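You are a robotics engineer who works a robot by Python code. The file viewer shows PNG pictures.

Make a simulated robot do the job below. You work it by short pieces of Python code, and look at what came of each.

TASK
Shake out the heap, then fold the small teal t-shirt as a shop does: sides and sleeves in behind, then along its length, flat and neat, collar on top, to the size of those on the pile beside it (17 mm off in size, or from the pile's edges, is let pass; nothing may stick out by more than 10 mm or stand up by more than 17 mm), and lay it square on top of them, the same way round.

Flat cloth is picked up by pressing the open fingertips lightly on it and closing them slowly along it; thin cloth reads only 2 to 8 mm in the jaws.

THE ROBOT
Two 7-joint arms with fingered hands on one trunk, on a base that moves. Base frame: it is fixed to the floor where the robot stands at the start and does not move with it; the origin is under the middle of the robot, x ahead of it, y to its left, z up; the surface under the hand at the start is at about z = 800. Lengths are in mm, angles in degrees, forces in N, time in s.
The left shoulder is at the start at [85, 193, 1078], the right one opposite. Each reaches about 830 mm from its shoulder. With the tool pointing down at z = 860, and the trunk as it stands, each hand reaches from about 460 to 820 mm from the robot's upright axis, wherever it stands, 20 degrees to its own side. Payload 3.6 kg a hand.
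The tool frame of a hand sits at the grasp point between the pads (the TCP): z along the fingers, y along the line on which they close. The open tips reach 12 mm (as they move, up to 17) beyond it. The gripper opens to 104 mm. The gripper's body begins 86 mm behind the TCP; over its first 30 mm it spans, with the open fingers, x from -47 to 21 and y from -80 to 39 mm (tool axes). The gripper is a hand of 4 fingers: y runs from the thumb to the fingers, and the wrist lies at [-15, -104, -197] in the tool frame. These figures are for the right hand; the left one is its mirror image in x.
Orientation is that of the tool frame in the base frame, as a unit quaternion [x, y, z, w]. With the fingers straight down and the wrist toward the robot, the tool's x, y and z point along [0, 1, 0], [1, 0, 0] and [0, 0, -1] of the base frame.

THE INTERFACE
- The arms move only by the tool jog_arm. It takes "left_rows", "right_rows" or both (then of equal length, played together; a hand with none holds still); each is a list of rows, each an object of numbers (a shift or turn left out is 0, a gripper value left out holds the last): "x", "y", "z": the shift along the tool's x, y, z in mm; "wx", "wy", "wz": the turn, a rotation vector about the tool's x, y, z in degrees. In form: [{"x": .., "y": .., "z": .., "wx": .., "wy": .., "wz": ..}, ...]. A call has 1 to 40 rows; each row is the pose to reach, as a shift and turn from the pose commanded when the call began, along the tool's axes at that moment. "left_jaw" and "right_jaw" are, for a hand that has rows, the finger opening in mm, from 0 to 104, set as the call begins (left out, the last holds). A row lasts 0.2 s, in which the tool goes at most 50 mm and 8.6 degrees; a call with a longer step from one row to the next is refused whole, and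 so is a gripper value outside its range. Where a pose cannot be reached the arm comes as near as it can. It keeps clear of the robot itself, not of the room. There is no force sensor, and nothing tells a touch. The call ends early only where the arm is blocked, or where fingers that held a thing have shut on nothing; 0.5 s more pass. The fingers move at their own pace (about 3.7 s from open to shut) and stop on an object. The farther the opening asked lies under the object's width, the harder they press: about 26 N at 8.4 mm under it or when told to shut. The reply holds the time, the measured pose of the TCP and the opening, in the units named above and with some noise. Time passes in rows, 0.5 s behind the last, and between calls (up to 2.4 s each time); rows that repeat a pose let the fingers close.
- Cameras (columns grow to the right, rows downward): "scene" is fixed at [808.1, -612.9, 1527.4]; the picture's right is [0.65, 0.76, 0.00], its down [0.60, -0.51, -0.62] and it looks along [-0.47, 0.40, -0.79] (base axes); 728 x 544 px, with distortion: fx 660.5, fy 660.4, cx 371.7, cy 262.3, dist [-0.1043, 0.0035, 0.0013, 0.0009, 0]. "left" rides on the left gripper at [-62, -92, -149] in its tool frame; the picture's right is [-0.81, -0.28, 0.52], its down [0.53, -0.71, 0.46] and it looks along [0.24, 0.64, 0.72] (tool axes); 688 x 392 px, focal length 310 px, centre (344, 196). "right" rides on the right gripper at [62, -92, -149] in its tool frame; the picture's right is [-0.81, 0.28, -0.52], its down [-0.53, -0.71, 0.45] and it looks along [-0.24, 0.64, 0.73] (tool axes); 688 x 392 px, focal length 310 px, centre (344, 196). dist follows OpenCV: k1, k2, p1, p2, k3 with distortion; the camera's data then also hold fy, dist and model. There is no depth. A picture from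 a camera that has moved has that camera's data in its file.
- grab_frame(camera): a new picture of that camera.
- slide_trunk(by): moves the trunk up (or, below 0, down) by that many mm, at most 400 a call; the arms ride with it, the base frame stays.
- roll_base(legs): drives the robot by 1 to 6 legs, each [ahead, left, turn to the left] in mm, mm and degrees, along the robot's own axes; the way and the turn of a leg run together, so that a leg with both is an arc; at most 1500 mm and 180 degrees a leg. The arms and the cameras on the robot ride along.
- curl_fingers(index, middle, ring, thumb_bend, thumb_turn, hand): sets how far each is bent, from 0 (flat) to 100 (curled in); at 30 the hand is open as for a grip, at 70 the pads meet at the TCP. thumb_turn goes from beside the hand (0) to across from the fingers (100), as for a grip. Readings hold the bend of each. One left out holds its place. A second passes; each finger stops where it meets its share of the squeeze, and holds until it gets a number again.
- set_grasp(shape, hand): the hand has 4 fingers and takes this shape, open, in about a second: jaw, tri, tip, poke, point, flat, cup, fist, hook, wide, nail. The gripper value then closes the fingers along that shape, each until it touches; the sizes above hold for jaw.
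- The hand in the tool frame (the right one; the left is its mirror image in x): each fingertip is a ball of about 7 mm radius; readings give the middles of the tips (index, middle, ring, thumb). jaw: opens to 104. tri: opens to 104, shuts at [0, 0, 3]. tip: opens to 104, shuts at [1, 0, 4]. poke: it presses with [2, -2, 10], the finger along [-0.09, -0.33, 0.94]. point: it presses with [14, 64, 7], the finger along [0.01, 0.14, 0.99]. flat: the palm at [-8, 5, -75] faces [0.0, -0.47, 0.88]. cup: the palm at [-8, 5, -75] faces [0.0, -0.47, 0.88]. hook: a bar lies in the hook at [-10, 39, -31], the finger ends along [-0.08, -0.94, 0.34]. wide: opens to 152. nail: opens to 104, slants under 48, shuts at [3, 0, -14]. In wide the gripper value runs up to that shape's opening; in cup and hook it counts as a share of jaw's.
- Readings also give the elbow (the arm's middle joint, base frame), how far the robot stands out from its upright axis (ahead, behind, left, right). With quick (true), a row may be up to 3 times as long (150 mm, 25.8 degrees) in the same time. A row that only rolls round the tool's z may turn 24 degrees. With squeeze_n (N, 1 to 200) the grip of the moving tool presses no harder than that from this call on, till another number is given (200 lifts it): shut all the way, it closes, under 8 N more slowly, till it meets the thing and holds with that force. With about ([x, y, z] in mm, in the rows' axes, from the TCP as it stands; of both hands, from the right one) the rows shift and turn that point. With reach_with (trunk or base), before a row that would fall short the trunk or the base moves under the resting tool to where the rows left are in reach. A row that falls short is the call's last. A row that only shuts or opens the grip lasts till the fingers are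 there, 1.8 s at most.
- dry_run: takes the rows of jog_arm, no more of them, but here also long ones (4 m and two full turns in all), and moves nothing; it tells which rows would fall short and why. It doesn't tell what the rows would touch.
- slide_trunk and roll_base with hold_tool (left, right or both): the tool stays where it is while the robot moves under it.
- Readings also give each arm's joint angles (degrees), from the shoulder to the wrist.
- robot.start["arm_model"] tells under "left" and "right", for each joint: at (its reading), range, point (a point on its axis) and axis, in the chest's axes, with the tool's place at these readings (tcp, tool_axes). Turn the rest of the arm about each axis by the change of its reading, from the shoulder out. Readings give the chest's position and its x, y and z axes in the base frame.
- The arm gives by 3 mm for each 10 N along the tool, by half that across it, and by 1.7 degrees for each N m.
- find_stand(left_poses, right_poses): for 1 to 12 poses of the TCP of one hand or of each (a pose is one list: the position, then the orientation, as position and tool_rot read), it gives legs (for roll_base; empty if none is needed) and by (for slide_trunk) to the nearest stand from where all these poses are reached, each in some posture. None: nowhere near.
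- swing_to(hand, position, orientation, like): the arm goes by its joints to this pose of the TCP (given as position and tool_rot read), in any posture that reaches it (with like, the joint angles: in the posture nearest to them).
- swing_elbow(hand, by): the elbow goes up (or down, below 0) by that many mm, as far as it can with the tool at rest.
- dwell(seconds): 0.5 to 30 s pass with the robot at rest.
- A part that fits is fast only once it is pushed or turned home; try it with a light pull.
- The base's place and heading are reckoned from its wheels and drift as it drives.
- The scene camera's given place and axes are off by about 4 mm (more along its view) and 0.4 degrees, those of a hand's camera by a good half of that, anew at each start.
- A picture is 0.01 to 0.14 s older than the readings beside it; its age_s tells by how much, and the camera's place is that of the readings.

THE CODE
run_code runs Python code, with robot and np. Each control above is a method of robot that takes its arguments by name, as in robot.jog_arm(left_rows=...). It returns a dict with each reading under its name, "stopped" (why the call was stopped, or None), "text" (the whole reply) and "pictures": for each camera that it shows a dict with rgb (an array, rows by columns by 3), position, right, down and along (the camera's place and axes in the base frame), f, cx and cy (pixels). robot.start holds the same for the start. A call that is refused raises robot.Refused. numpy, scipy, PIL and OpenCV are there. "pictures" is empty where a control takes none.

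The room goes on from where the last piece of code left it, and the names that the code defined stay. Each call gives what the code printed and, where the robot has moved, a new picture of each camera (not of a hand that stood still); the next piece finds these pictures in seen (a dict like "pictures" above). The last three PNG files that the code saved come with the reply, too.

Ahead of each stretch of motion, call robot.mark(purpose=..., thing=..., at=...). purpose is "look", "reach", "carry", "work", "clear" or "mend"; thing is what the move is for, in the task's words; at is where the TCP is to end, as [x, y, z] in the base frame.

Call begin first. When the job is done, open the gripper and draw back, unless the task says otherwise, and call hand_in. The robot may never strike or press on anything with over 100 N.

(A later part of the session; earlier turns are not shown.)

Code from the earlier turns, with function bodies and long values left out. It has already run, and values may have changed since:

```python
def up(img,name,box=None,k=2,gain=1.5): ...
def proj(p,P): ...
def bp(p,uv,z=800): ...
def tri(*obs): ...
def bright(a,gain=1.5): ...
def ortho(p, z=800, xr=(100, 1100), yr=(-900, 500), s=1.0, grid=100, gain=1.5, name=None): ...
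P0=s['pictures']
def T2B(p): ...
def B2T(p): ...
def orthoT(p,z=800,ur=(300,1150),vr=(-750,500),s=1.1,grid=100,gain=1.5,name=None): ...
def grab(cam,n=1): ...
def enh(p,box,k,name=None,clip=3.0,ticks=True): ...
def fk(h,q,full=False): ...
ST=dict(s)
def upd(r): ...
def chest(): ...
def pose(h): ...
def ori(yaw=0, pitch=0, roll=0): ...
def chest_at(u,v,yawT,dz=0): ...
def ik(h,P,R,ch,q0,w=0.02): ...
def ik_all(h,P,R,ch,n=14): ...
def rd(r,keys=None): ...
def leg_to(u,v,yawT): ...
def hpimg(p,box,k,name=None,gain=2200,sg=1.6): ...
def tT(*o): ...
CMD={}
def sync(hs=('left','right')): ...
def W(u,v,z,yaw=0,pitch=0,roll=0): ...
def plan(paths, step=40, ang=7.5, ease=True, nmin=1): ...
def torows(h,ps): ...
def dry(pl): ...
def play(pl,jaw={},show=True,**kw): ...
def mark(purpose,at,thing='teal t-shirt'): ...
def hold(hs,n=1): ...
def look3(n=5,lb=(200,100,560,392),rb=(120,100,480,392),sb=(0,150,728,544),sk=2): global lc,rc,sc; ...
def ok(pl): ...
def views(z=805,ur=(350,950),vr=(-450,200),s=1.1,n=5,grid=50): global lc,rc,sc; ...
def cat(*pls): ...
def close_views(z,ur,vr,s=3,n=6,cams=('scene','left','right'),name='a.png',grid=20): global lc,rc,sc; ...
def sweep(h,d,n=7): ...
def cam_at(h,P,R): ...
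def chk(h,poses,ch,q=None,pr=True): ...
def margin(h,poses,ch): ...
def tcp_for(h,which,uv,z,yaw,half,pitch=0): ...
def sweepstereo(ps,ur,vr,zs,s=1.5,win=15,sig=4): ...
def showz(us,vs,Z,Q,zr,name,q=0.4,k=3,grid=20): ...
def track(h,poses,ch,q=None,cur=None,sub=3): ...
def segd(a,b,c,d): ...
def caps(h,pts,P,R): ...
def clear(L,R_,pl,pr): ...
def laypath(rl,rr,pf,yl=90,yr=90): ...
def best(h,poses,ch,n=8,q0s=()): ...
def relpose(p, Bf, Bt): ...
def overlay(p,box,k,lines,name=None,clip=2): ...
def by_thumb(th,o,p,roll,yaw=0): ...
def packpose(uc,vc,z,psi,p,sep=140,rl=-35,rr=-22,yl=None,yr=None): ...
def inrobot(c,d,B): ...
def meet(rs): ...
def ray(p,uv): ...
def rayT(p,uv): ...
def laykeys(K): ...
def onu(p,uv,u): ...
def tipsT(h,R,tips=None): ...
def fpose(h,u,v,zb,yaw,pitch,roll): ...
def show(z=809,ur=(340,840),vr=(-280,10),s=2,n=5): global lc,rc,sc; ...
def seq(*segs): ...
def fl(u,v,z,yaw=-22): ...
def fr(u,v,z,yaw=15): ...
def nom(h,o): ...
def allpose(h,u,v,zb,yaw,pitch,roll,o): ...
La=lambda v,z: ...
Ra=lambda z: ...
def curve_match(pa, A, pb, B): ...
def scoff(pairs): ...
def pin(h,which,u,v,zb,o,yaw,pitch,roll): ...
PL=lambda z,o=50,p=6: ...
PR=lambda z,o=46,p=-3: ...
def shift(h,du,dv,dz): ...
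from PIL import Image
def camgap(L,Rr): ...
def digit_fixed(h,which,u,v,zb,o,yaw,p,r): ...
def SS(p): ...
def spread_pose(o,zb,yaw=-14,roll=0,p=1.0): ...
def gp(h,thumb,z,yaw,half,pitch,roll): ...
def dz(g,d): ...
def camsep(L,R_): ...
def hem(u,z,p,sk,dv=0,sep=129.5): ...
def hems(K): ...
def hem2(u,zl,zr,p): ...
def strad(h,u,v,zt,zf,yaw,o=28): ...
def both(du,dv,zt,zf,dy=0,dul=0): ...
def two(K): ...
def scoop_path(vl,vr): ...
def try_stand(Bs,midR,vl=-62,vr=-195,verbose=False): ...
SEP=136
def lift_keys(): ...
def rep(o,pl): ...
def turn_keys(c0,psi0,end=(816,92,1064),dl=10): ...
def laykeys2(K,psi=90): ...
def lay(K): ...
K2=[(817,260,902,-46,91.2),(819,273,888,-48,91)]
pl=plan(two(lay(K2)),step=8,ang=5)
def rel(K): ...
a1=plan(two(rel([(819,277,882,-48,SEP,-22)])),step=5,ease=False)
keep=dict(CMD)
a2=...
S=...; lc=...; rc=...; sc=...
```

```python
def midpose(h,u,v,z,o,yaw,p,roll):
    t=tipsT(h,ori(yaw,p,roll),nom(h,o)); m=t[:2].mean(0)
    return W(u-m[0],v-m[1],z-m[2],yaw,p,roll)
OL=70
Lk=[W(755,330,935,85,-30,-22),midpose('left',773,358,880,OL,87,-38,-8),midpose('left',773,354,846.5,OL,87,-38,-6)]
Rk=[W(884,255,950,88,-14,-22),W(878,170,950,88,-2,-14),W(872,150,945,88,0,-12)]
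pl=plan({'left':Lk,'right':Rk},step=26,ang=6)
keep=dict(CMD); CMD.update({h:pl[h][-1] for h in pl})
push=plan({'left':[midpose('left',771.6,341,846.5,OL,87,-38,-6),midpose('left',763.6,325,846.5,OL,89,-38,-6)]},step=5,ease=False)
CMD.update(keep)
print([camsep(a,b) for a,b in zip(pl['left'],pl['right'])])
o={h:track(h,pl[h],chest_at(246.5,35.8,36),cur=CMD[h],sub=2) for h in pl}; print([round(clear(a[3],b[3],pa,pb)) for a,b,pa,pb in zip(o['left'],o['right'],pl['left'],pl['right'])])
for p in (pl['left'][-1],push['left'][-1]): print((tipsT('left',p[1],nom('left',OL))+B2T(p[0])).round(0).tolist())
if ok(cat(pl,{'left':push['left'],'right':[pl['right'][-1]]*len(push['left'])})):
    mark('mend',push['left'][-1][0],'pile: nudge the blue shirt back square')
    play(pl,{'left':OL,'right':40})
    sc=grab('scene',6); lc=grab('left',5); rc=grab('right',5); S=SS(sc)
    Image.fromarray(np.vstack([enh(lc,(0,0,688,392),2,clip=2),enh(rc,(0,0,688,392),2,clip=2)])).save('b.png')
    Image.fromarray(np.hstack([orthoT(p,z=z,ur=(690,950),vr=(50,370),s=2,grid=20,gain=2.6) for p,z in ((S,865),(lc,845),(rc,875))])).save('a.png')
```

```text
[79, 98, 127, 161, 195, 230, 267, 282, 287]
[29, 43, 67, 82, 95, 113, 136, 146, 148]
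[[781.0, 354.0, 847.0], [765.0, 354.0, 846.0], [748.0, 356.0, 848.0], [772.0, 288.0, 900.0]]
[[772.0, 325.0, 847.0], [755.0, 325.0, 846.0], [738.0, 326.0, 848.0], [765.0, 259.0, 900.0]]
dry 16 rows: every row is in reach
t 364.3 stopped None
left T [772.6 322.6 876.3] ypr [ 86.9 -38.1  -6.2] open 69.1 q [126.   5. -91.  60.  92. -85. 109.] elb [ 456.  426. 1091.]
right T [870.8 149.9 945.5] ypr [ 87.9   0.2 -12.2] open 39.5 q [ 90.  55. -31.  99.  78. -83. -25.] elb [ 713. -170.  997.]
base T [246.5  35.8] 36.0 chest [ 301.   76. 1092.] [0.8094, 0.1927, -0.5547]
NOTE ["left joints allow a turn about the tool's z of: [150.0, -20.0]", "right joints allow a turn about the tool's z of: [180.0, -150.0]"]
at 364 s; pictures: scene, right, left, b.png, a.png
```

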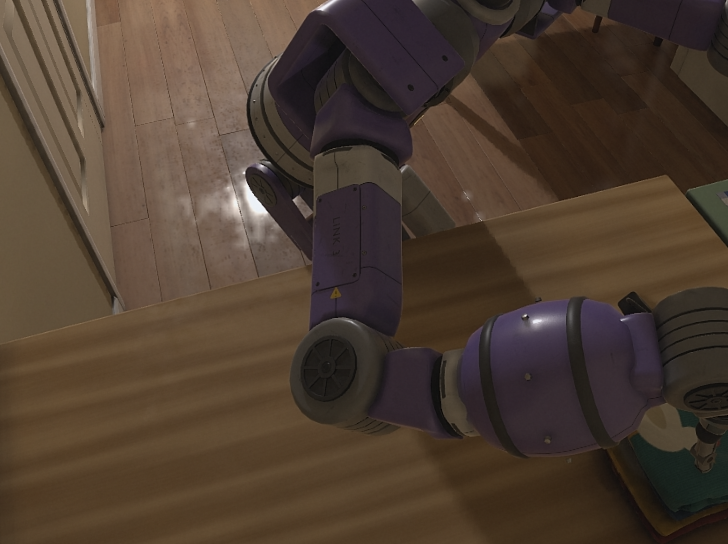

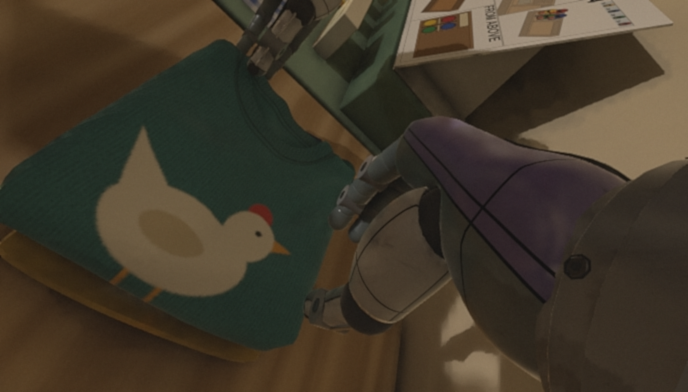

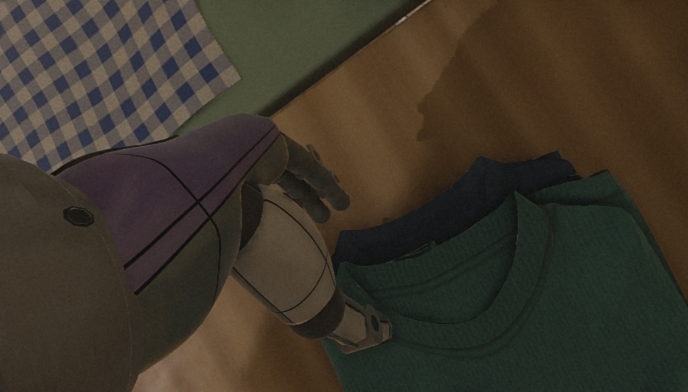

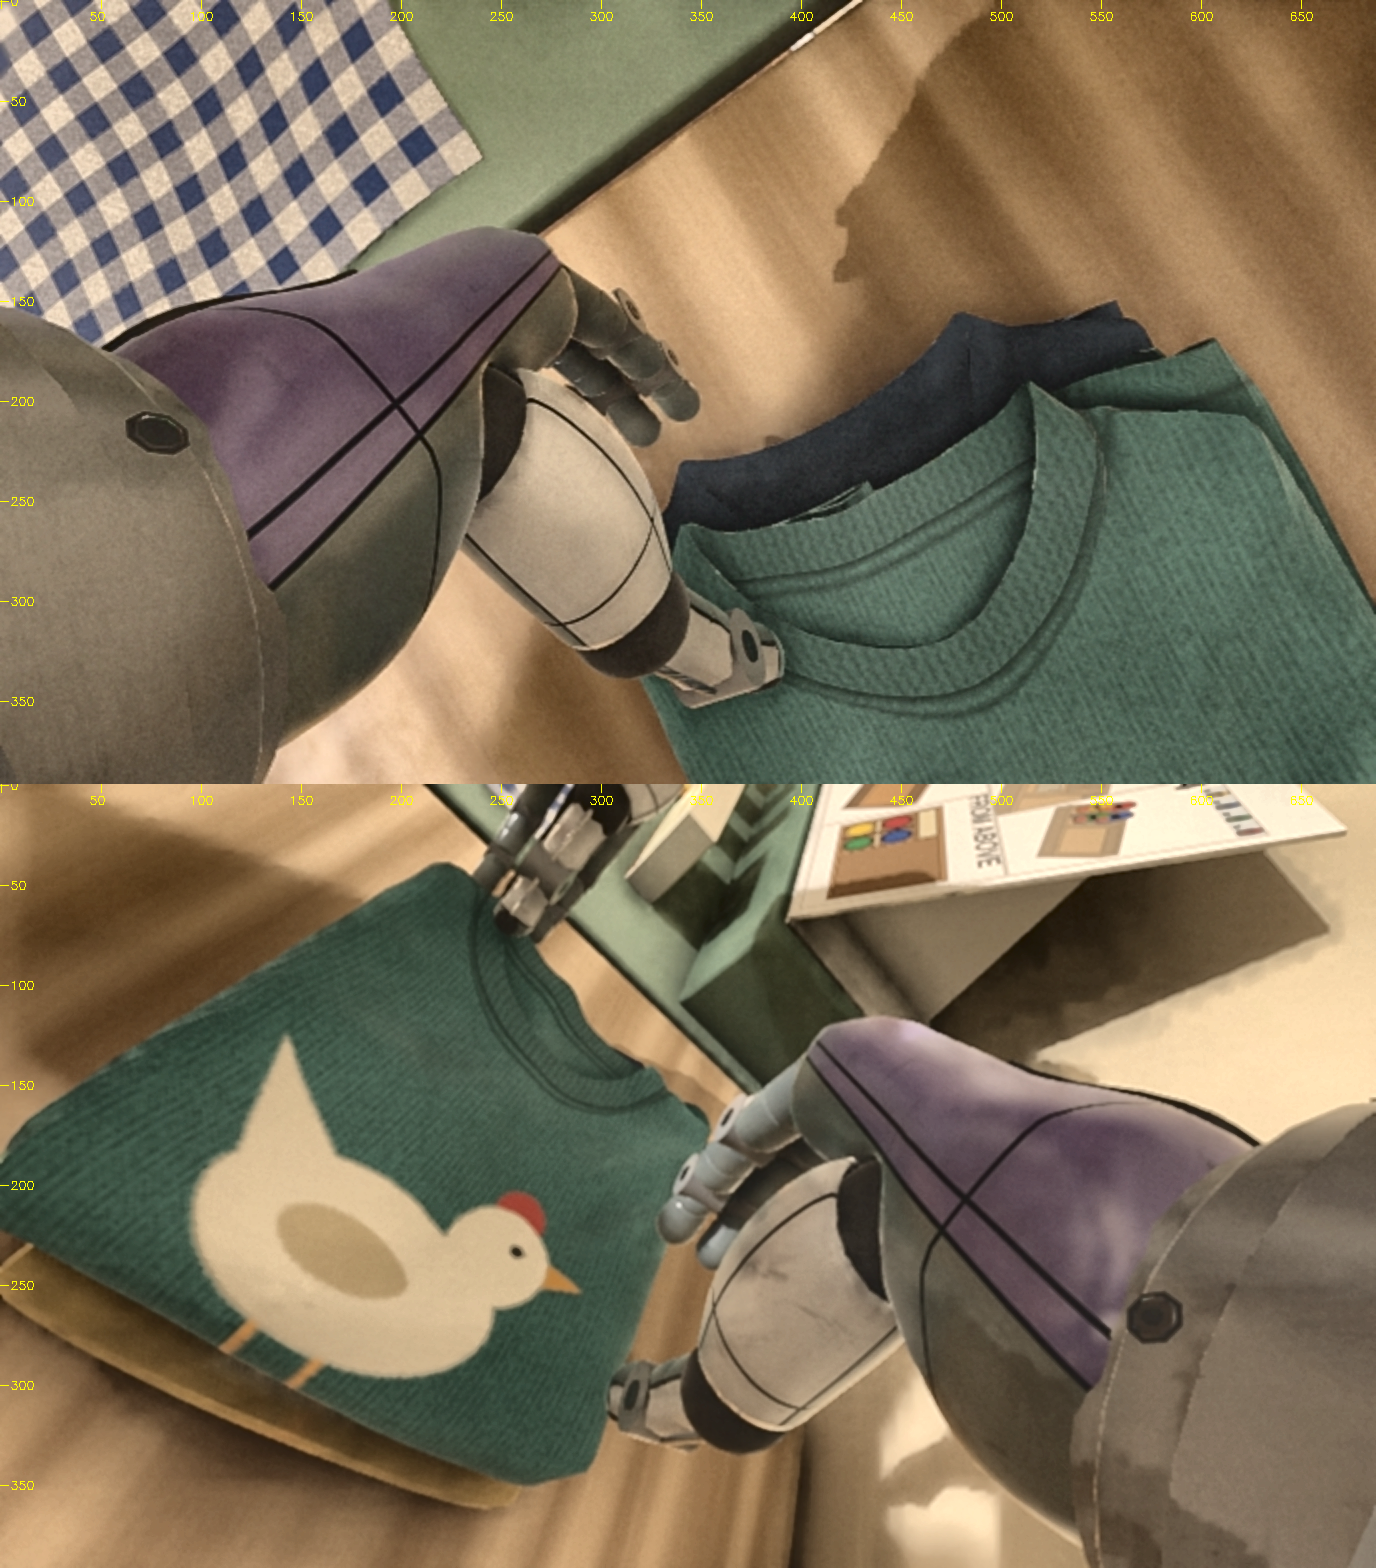

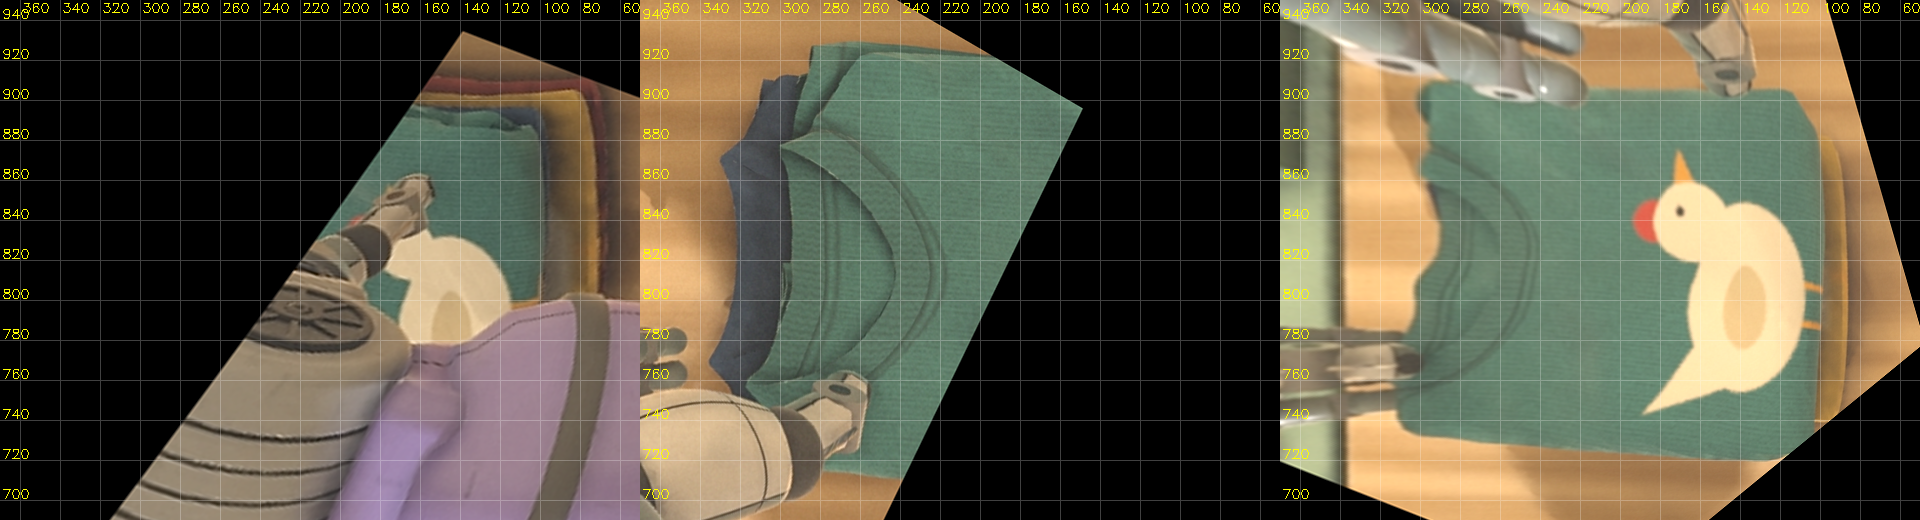

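```python
print('eye',tT((rc,(258,233.5)),(S,(701.5,444))))
print('beak',tT((rc,(290,254)),(S,(715,463))))
print('tail',tT((rc,(143,125)),(S,(667,362))))
print('neck/back notch',tT((rc,(222,224)),(S,(681.5,426.5))))
print('tail base',tT((rc,(167,185)),(S,(664.5,393))))
print('leg1',tT((rc,(125,270)),(S,(629,415))),'leg2',tT((rc,(159,287)),(S,(637,431))))
print('far neck',tT((lc,(515,191)),(rc,(326,141))))
print('far hem corner',tT((lc,(606,170)),(rc,(352,163))))
print('blue near neck',[B2T(bp(lc,(340,231),z)).round(0).tolist() for z in (838,845)],'far',[B2T(bp(lc,(480,156),z)).round(0).tolist() for z in (838,845)])
mark('mend',push['left'][-1][0],'pile: nudge the blue shirt back square')
if ok(push):
    play(push)
    sc=grab('scene',6); lc=grab('left',5); rc=grab('right',5); S=SS(sc)
    Image.fromarray(np.vstack([enh(lc,(200,100,688,392),2,clip=2),enh(rc,(0,0,488,392),2,clip=2)])).save('b.png')
    Image.fromarray(np.hstack([orthoT(p,z=z,ur=(690,950),vr=(50,370),s=2,grid=20,gain=2.6) for p,z in ((S,865),(lc,845),(rc,875))])).save('a.png')
```

```text
eye (array([839.8, 161.6, 887.7]), array([1.6, 1.6]))
beak (array([864.2, 157.4, 896.6]), array([1.6, 1.6]))
tail (array([747.1, 172.3, 899.8]), array([1., 1.]))
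neck/back notch (array([815.4, 153. , 887.1]), array([2., 2.]))
tail base (array([776.2, 154.2, 890.4]), array([1.1, 1.1]))
leg1 (array([786.1, 103.9, 889.1]), array([1.6, 1.6])) leg2 (array([804.4, 103.9, 887.2]), array([1.9, 1.9]))
far neck (array([867.6, 305.5, 871.2]), array([2.3, 2.3]))
far hem corner (array([902. , 295.4, 883.3]), array([4.2, 4.2]))
blue near neck [[767.0, 335.0, 838.0], [769.0, 336.0, 845.0]] far [[873.0, 329.0, 838.0], [871.0, 330.0, 845.0]]
dry 7 rows: every row is in reach
t 366.0 stopped None
left T [764.5 294.4 876.4] ypr [ 88.7 -37.9  -6.4] open 71.7 q [126.   6. -91.  66.  91. -85. 118.] elb [ 455.  426. 1091.]
right T [870.9 150.2 945.3] ypr [ 87.9   0.1 -12.2] open 39.5 q [ 90.  55. -31.  99.  78. -83. -25.] elb [ 712. -169.  997.]
base T [246.5  35.8] 36.0 chest [ 301.   76. 1092.] [0.8094, 0.1926, -0.5547]
NOTE ["left joints allow a turn about the tool's z of: [160.0, -30.0]"]
at 366 s; pictures: scene, left, b.png, a.png
```

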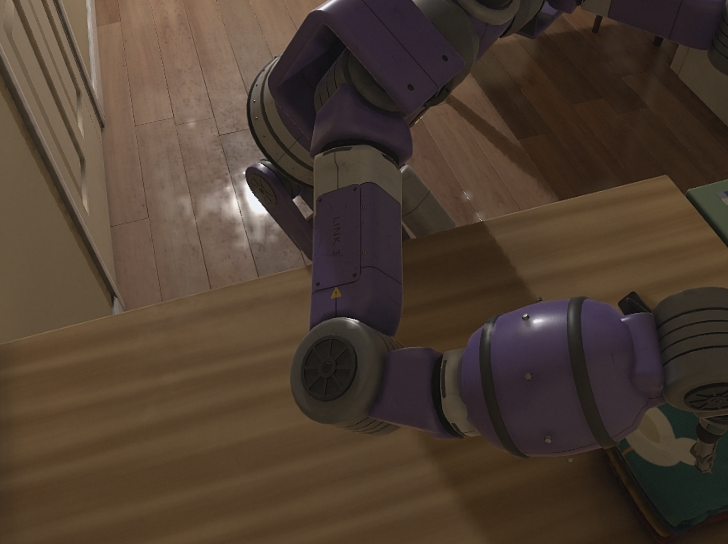

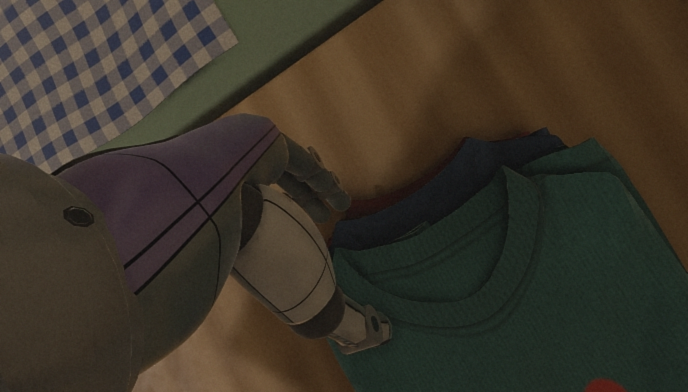

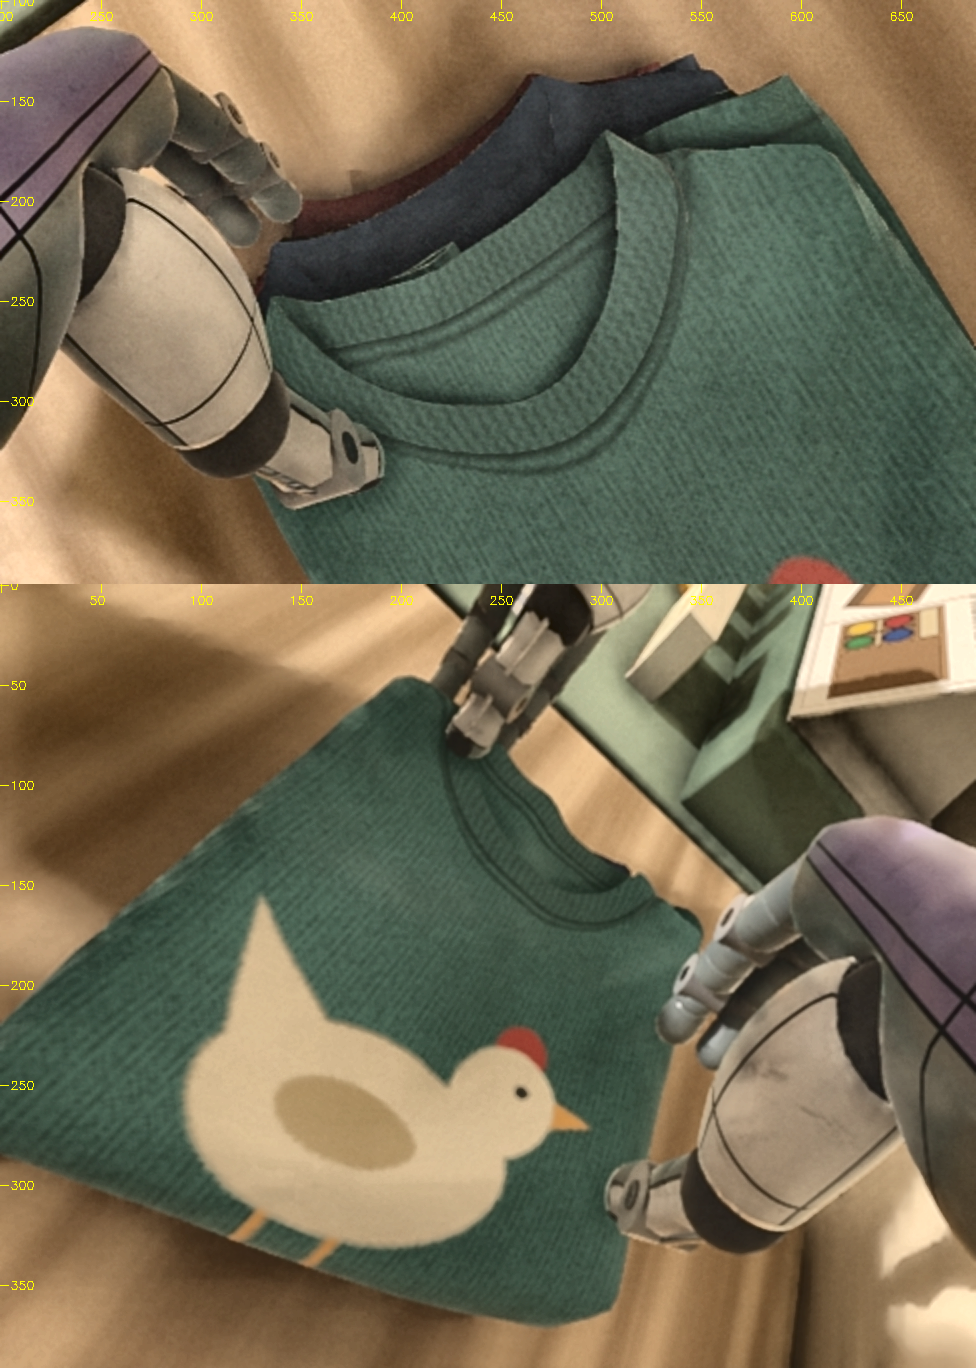

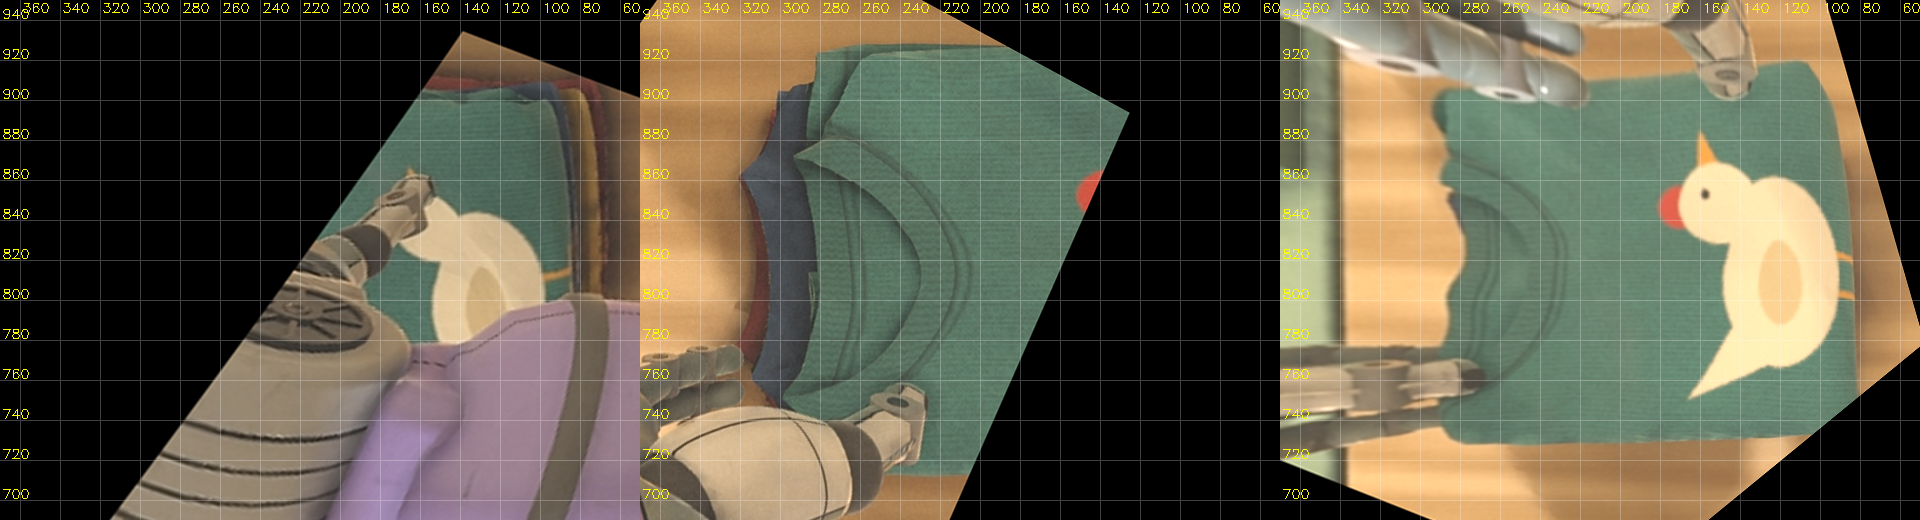

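```python
def midpose3(h,u,v,z,o,yaw,p,roll):
    t=tipsT(h,ori(yaw,p,roll),nom(h,o)); m=t[:3].mean(0)
    return W(u-m[0],v-m[1],z-m[2],yaw,p,roll)
OR=14
pr=lambda v,z=869.5,u=823,p=36: midpose3('right',u,v,z,OR,91,p,0)
pl=seq(({'right':[W(845,95,935,90,18,-6),pr(62,895),pr(70)]},dict(step=24,ang=7)),({'right':[pr(99.5,u=822)]},dict(step=6,ease=False)))
print([(tipsT('right',p[1],nom('right',OR))+B2T(p[0])).round(0).tolist() for p in (pl['right'][-1],)])
print([B2T(p[0]).round(0).tolist() for p in pl['right']])
if ok(pl):
    mark('mend',pl['right'][-1][0],'folded teal t-shirt: square it on the pile')
    play(pl,{'right':OR})
    sc=grab('scene',6); lc=grab('left',5); rc=grab('right',5); S=SS(sc)
    Image.fromarray(np.vstack([enh(lc,(200,100,688,392),2,clip=2),enh(rc,(0,0,488,392),2,clip=2)])).save('b.png')
    Image.fromarray(np.hstack([orthoT(p,z=z,ur=(690,950),vr=(50,370),s=2,grid=20,gain=2.6) for p,z in ((S,865),(lc,845),(lc,870))])).save('a.png')
```

```text
[[[805.0, 100.0, 868.0], [822.0, 100.0, 868.0], [839.0, 98.0, 872.0], [812.0, 76.0, 853.0]]]
[[867.0, 139.0, 945.0], [859.0, 121.0, 942.0], [850.0, 103.0, 938.0], [840.0, 87.0, 932.0], [829.0, 71.0, 922.0], [819.0, 58.0, 909.0], [813.0, 49.0, 892.0], [812.0, 53.0, 871.0], [812.0, 57.0, 863.0], [812.0, 63.0, 863.0], [812.0, 68.0, 863.0], [812.0, 74.0, 863.0], [812.0, 80.0, 863.0], [811.0, 86.0, 863.0]]
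dry 14 rows: every row is in reach
t 369.3 stopped None
left T [764.3 293.9 876.4] ypr [ 88.8 -37.9  -6.2] open 71.0 q [127.   6. -92.  66.  92. -85. 118.] elb [ 455.  426. 1095.]
right T [811.3  85.6 863.6] ypr [91.  36.1 -0.3] open 12.2 q [ 30.  55.  14. 103. 118. -60. -62.] elb [ 593. -273.  907.]
base T [246.5  35.8] 36.0 chest [ 301.   76. 1091.] [0.809, 0.1925, -0.5553]
NOTE ["right joints allow a turn about the tool's z of: [40.0, -140.0]"]
at 370 s; pictures: scene, right, b.png, a.png
```

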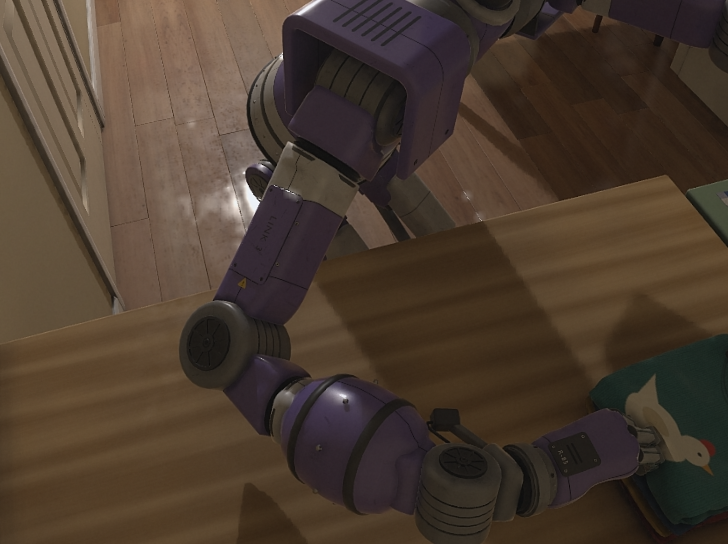

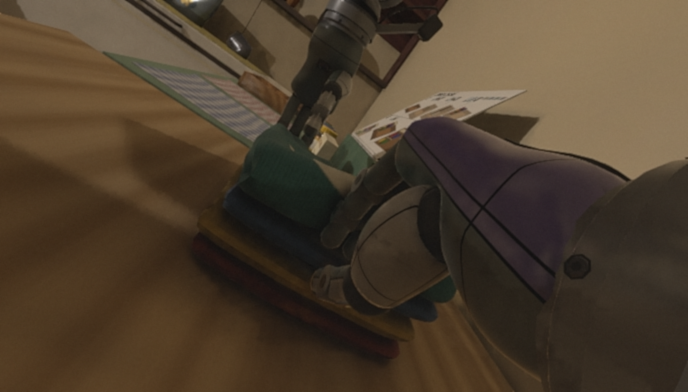

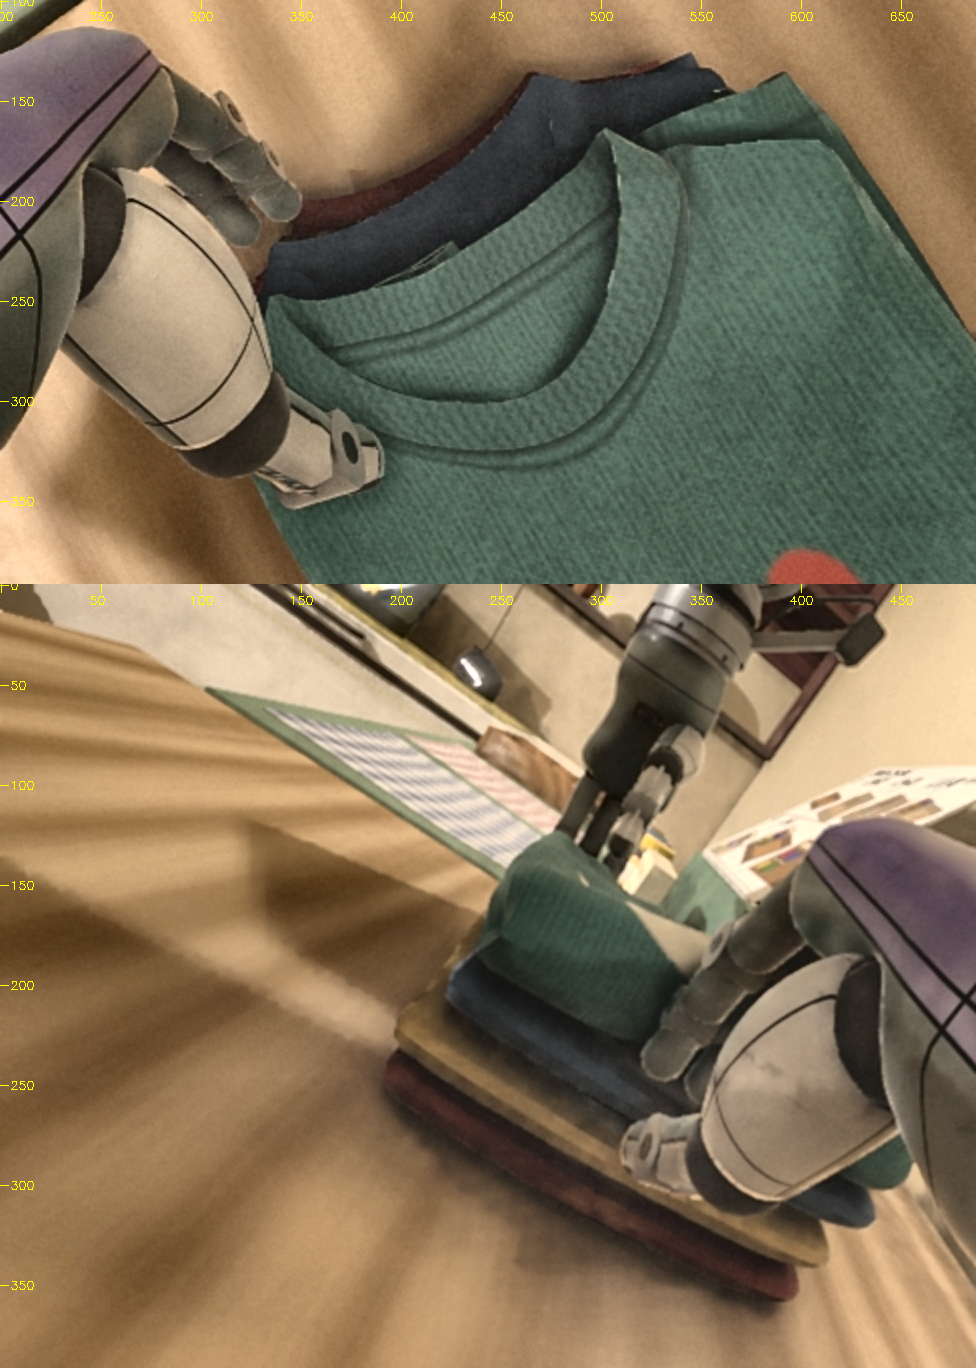

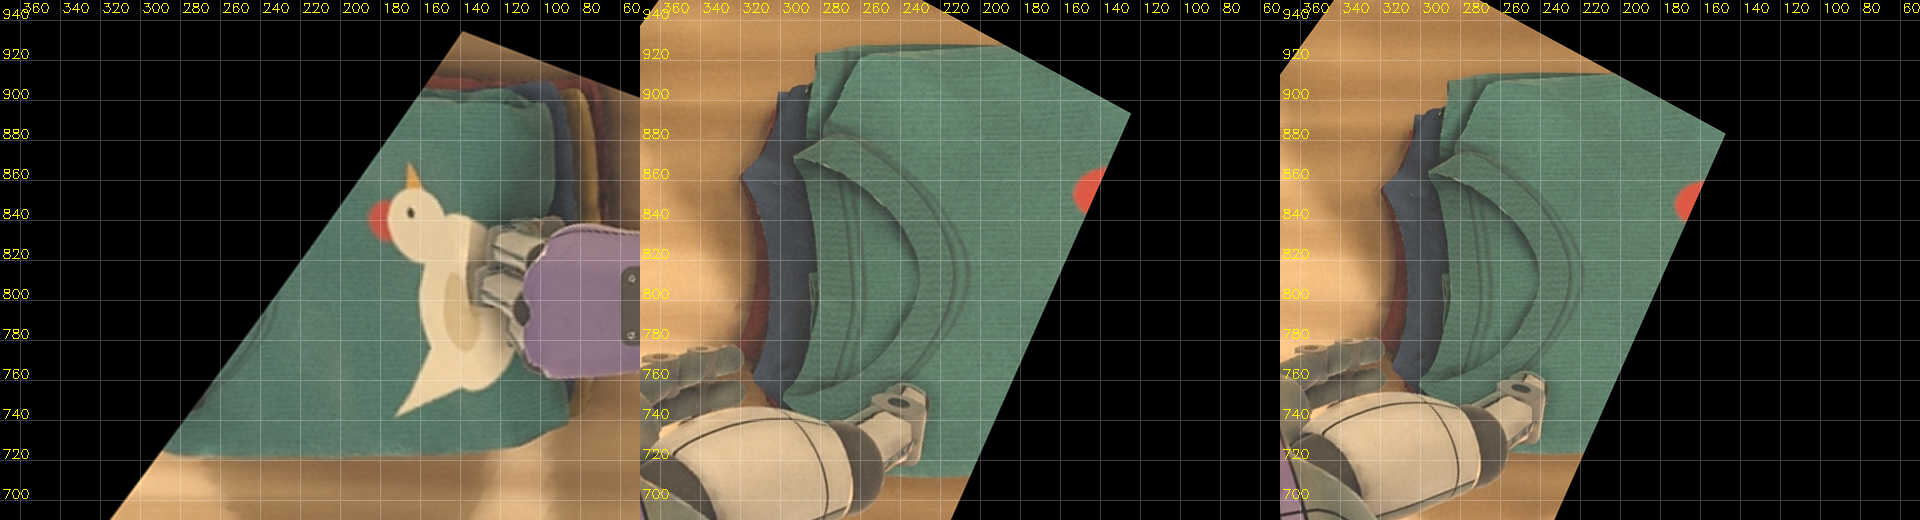

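```python
print('fold heights from the low view:')
for nm,uv,v in [('teal top near',(279,123),150),('teal fold top',(300,160),100),('teal fold bottom',(285,213),92),('blue top edge',(270,208),103),('blue bottom',(265,232),100),('yellow mid',(255,252),96),('red mid',(250,275),97)]:
    o_,d_=rayT(rc,uv); k=(v-o_[1])/d_[1]; print(' ',nm,(o_+k*d_).round(0))
mark('mend',T2B([815,75,885]),'folded teal t-shirt: square it on the pile')
stop=lambda u,v,z=846: midpose3('left',u,v,z,84,89,-42,-6)
pl=plan({'left':[stop(762,336),stop(800,334),stop(812,318)],'right':[W(811,66,866,91,36,0),W(813,56,884,90,31,0),W(815,60,895,90,24,0)]},step=14,ang=5)
print((tipsT('left',pl['left'][-1][1],nom('left',84))+B2T(pl['left'][-1][0])).round(0).tolist())
if ok(pl):
    play(pl,{'left':84})
    r=robot.set_grasp(shape='flat',hand='right'); upd(r); rd(r); print(ST['right_fingertips'],ST['right_bend'])
    sc=grab('scene',6); lc=grab('left',5); rc=grab('right',5); S=SS(sc)
    Image.fromarray(np.vstack([enh(lc,(100,50,688,392),2,clip=2),enh(rc,(0,0,588,392),2,clip=2)])).save('b.png')
    enh(sc,(400,320,728,544),4,'s.png',clip=2)
```

```text
fold heights from the low view:
  teal top near [738. 150. 899.]
  teal fold top [762. 100. 895.]
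  teal fold bottom [772.  92. 866.]
  blue top edge [764. 103. 859.]
  blue bottom [769. 100. 845.]
  yellow mid [771.  96. 833.]
  red mid [777.  97. 817.]
[[829.0, 318.0, 846.0], [812.0, 317.0, 845.0], [795.0, 319.0, 847.0], [821.0, 245.0, 913.0]]
dry 7 rows: every row is in reach
t 371.5 stopped None
left T [820.5 283.7 882.2] ypr [ 89.1 -41.7  -5.7] open 85.1 q [125. -11. -89.  32.  94. -87. 100.] elb [ 498.  346. 1089.]
right T [814.2  58.9 895. ] ypr [90.2 23.9 -0. ] open 12.2 q [ 28.  69.  16. 106. 116. -61. -51.] elb [ 613. -298.  971.]
base T [246.5  35.8] 36.0 chest [ 301.   76. 1091.] [0.8091, 0.1926, -0.5553]
NOTE ["left joints allow a turn about the tool's z of: [130.0, 0.0]", "right joints allow a turn about the tool's z of: [240.0, -150.0]"]
t 372.4 stopped None
left T [820.5 283.9 882.2] ypr [ 89.  -41.7  -5.9] open 85.0 q [125. -11. -89.  33.  94. -87. 100.] elb [ 497.  347. 1089.]
right T [814.2  58.9 894.8] ypr [90.2 24.  -0. ] open 96.0 q [ 28.  68.  16. 106. 116. -61. -51.] elb [ 613. -298.  971.]
base T [246.5  35.8] 36.0 chest [ 301.   76. 1091.] [0.809, 0.1925, -0.5553]
[[11.1, 92.2, -19.5], [-10.8, 103.5, -17.7], [-31.5, 95.5, -21.6], [45.3, 54.5, -45.9]] [5.0, 2.0, 2.0, 33.0, 5.0]
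at 373 s; pictures: scene, right, left, b.png, s.png
```

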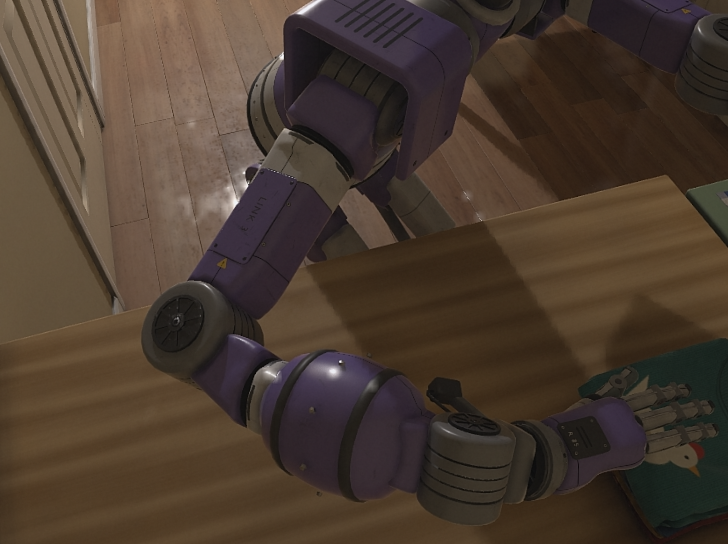

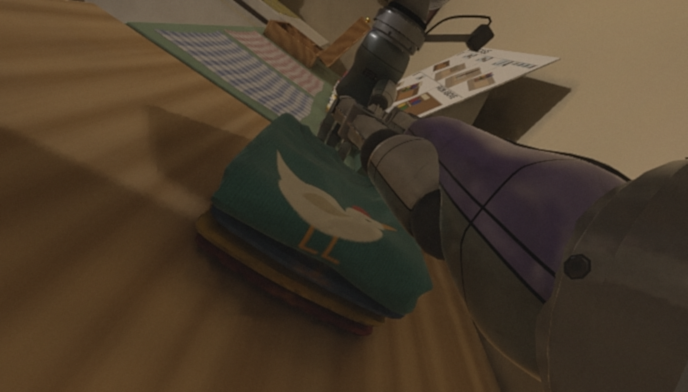

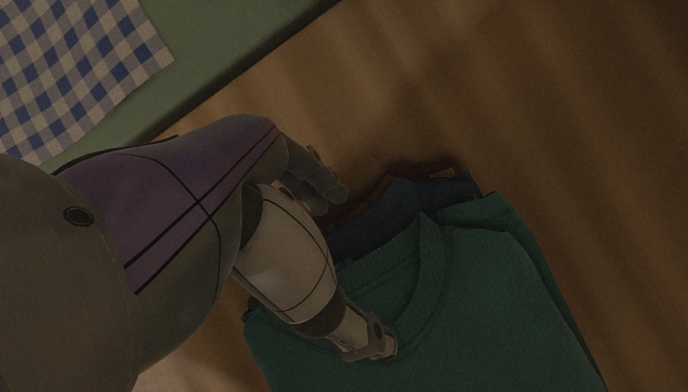

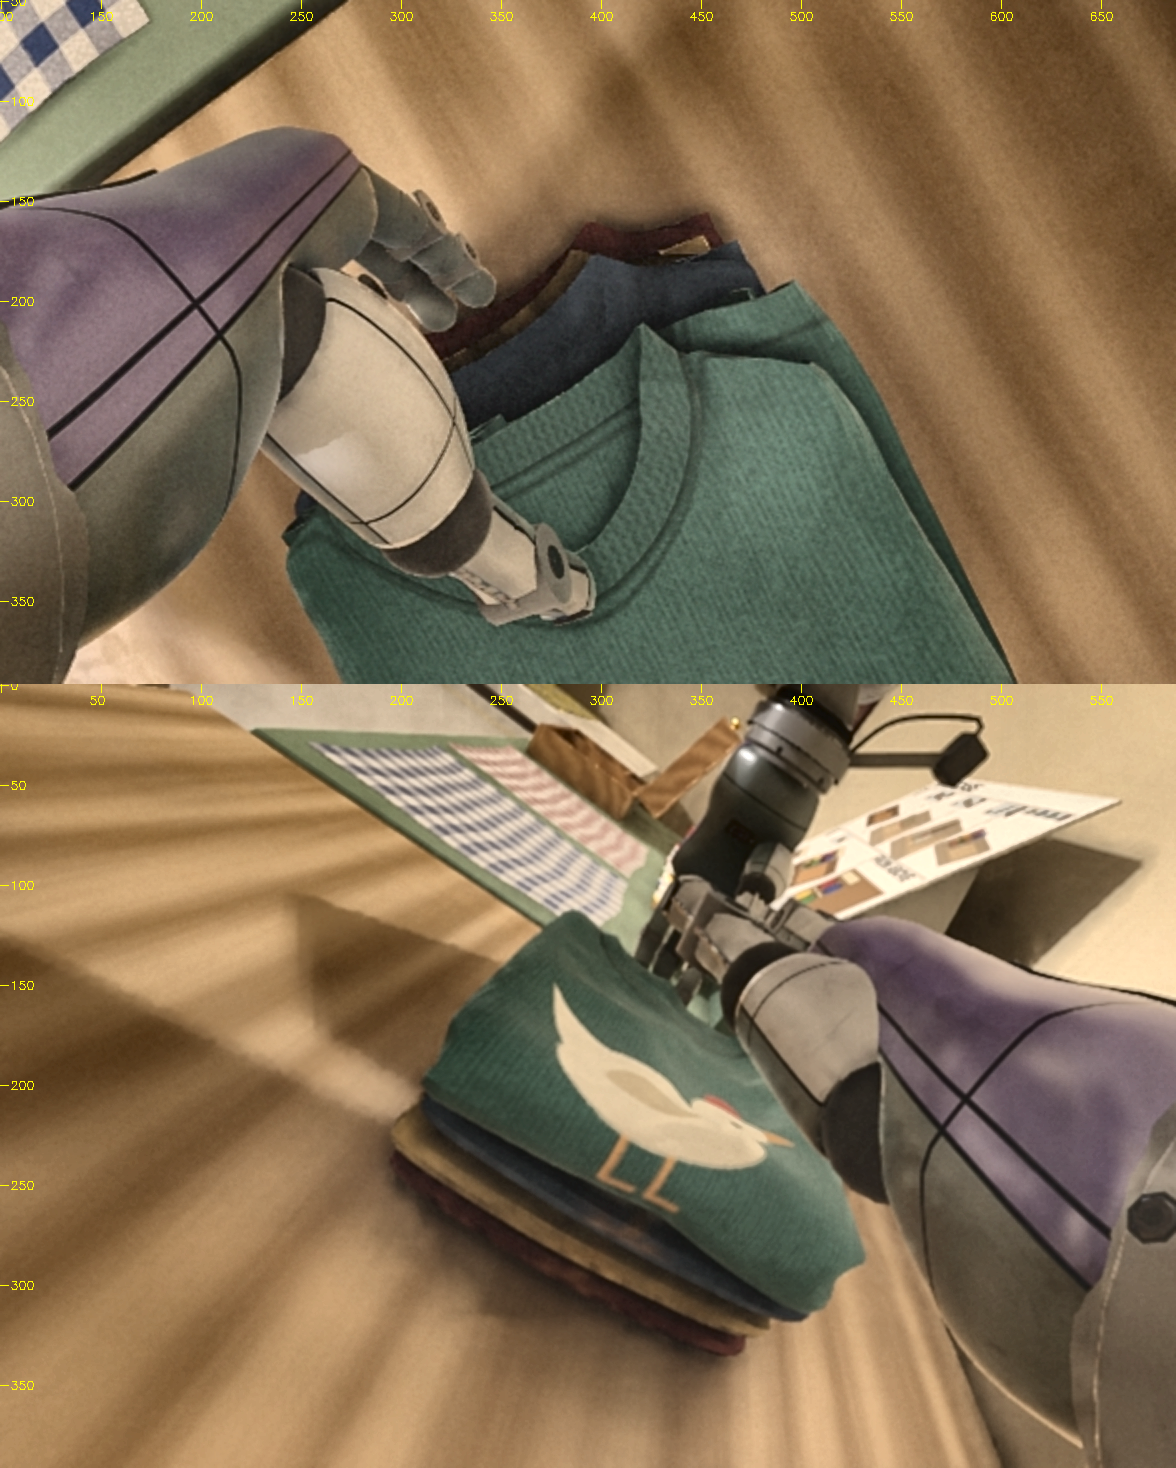

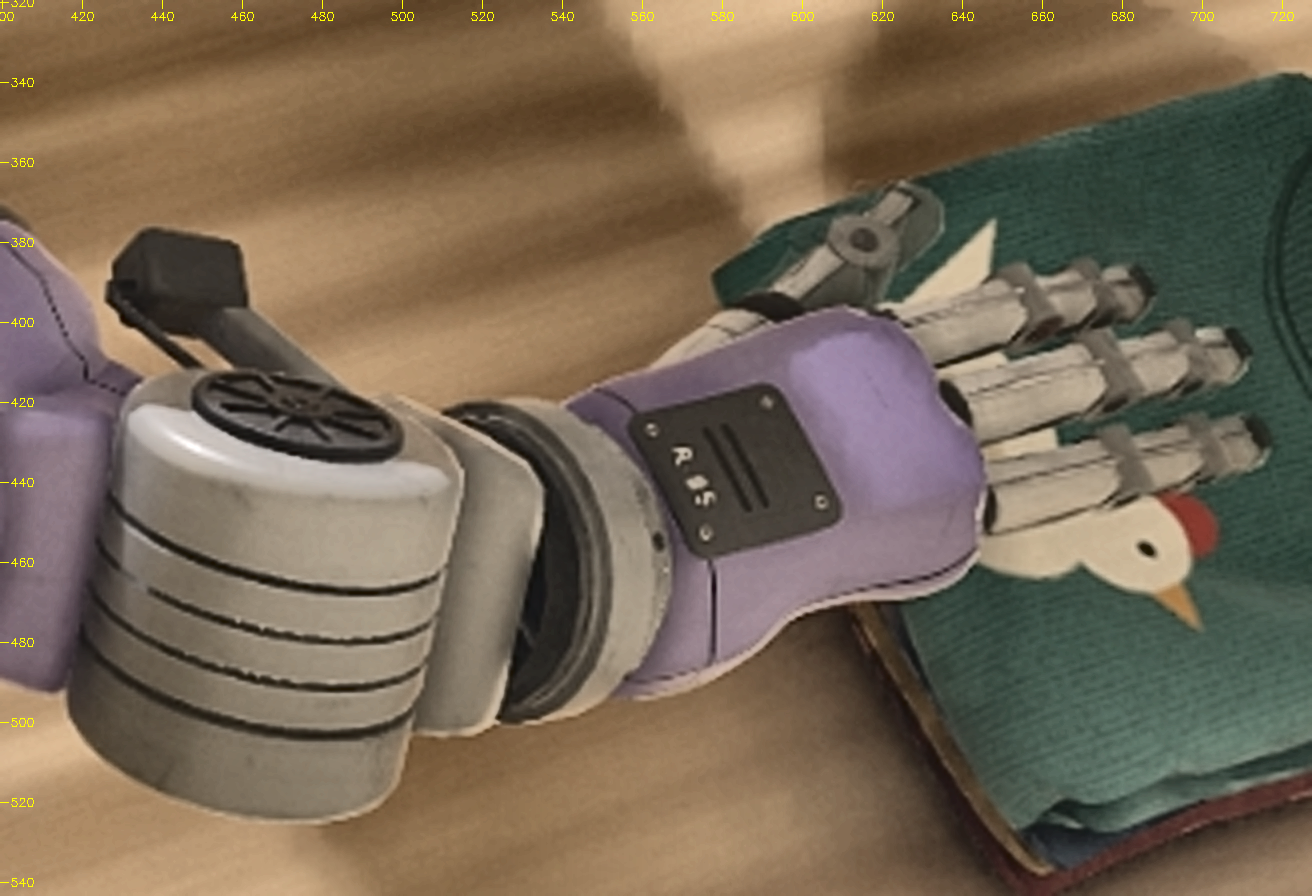

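```python
sc=grab('scene',6); lc=grab('left',4); rc=grab('right',4)
enh(sc,(500,320,728,544),4,'a.png',clip=2.0)
enh(lc,(0,0,688,392),1.6,'b.png',clip=2.0)
enh(rc,(0,0,688,392),1.6,'c.png',clip=2.0)
print(B2T(lc['position']),B2T(rc['position']),B2T(SS(sc)['position']))
```

```text
[ 866.80022162  316.99625519 1058.        ] [753.7332783  -85.84890902 993.5       ] [ 983.04600906 -249.05406102 1527.4       ]
at 373 s; pictures: a.png, b.png, c.png
```

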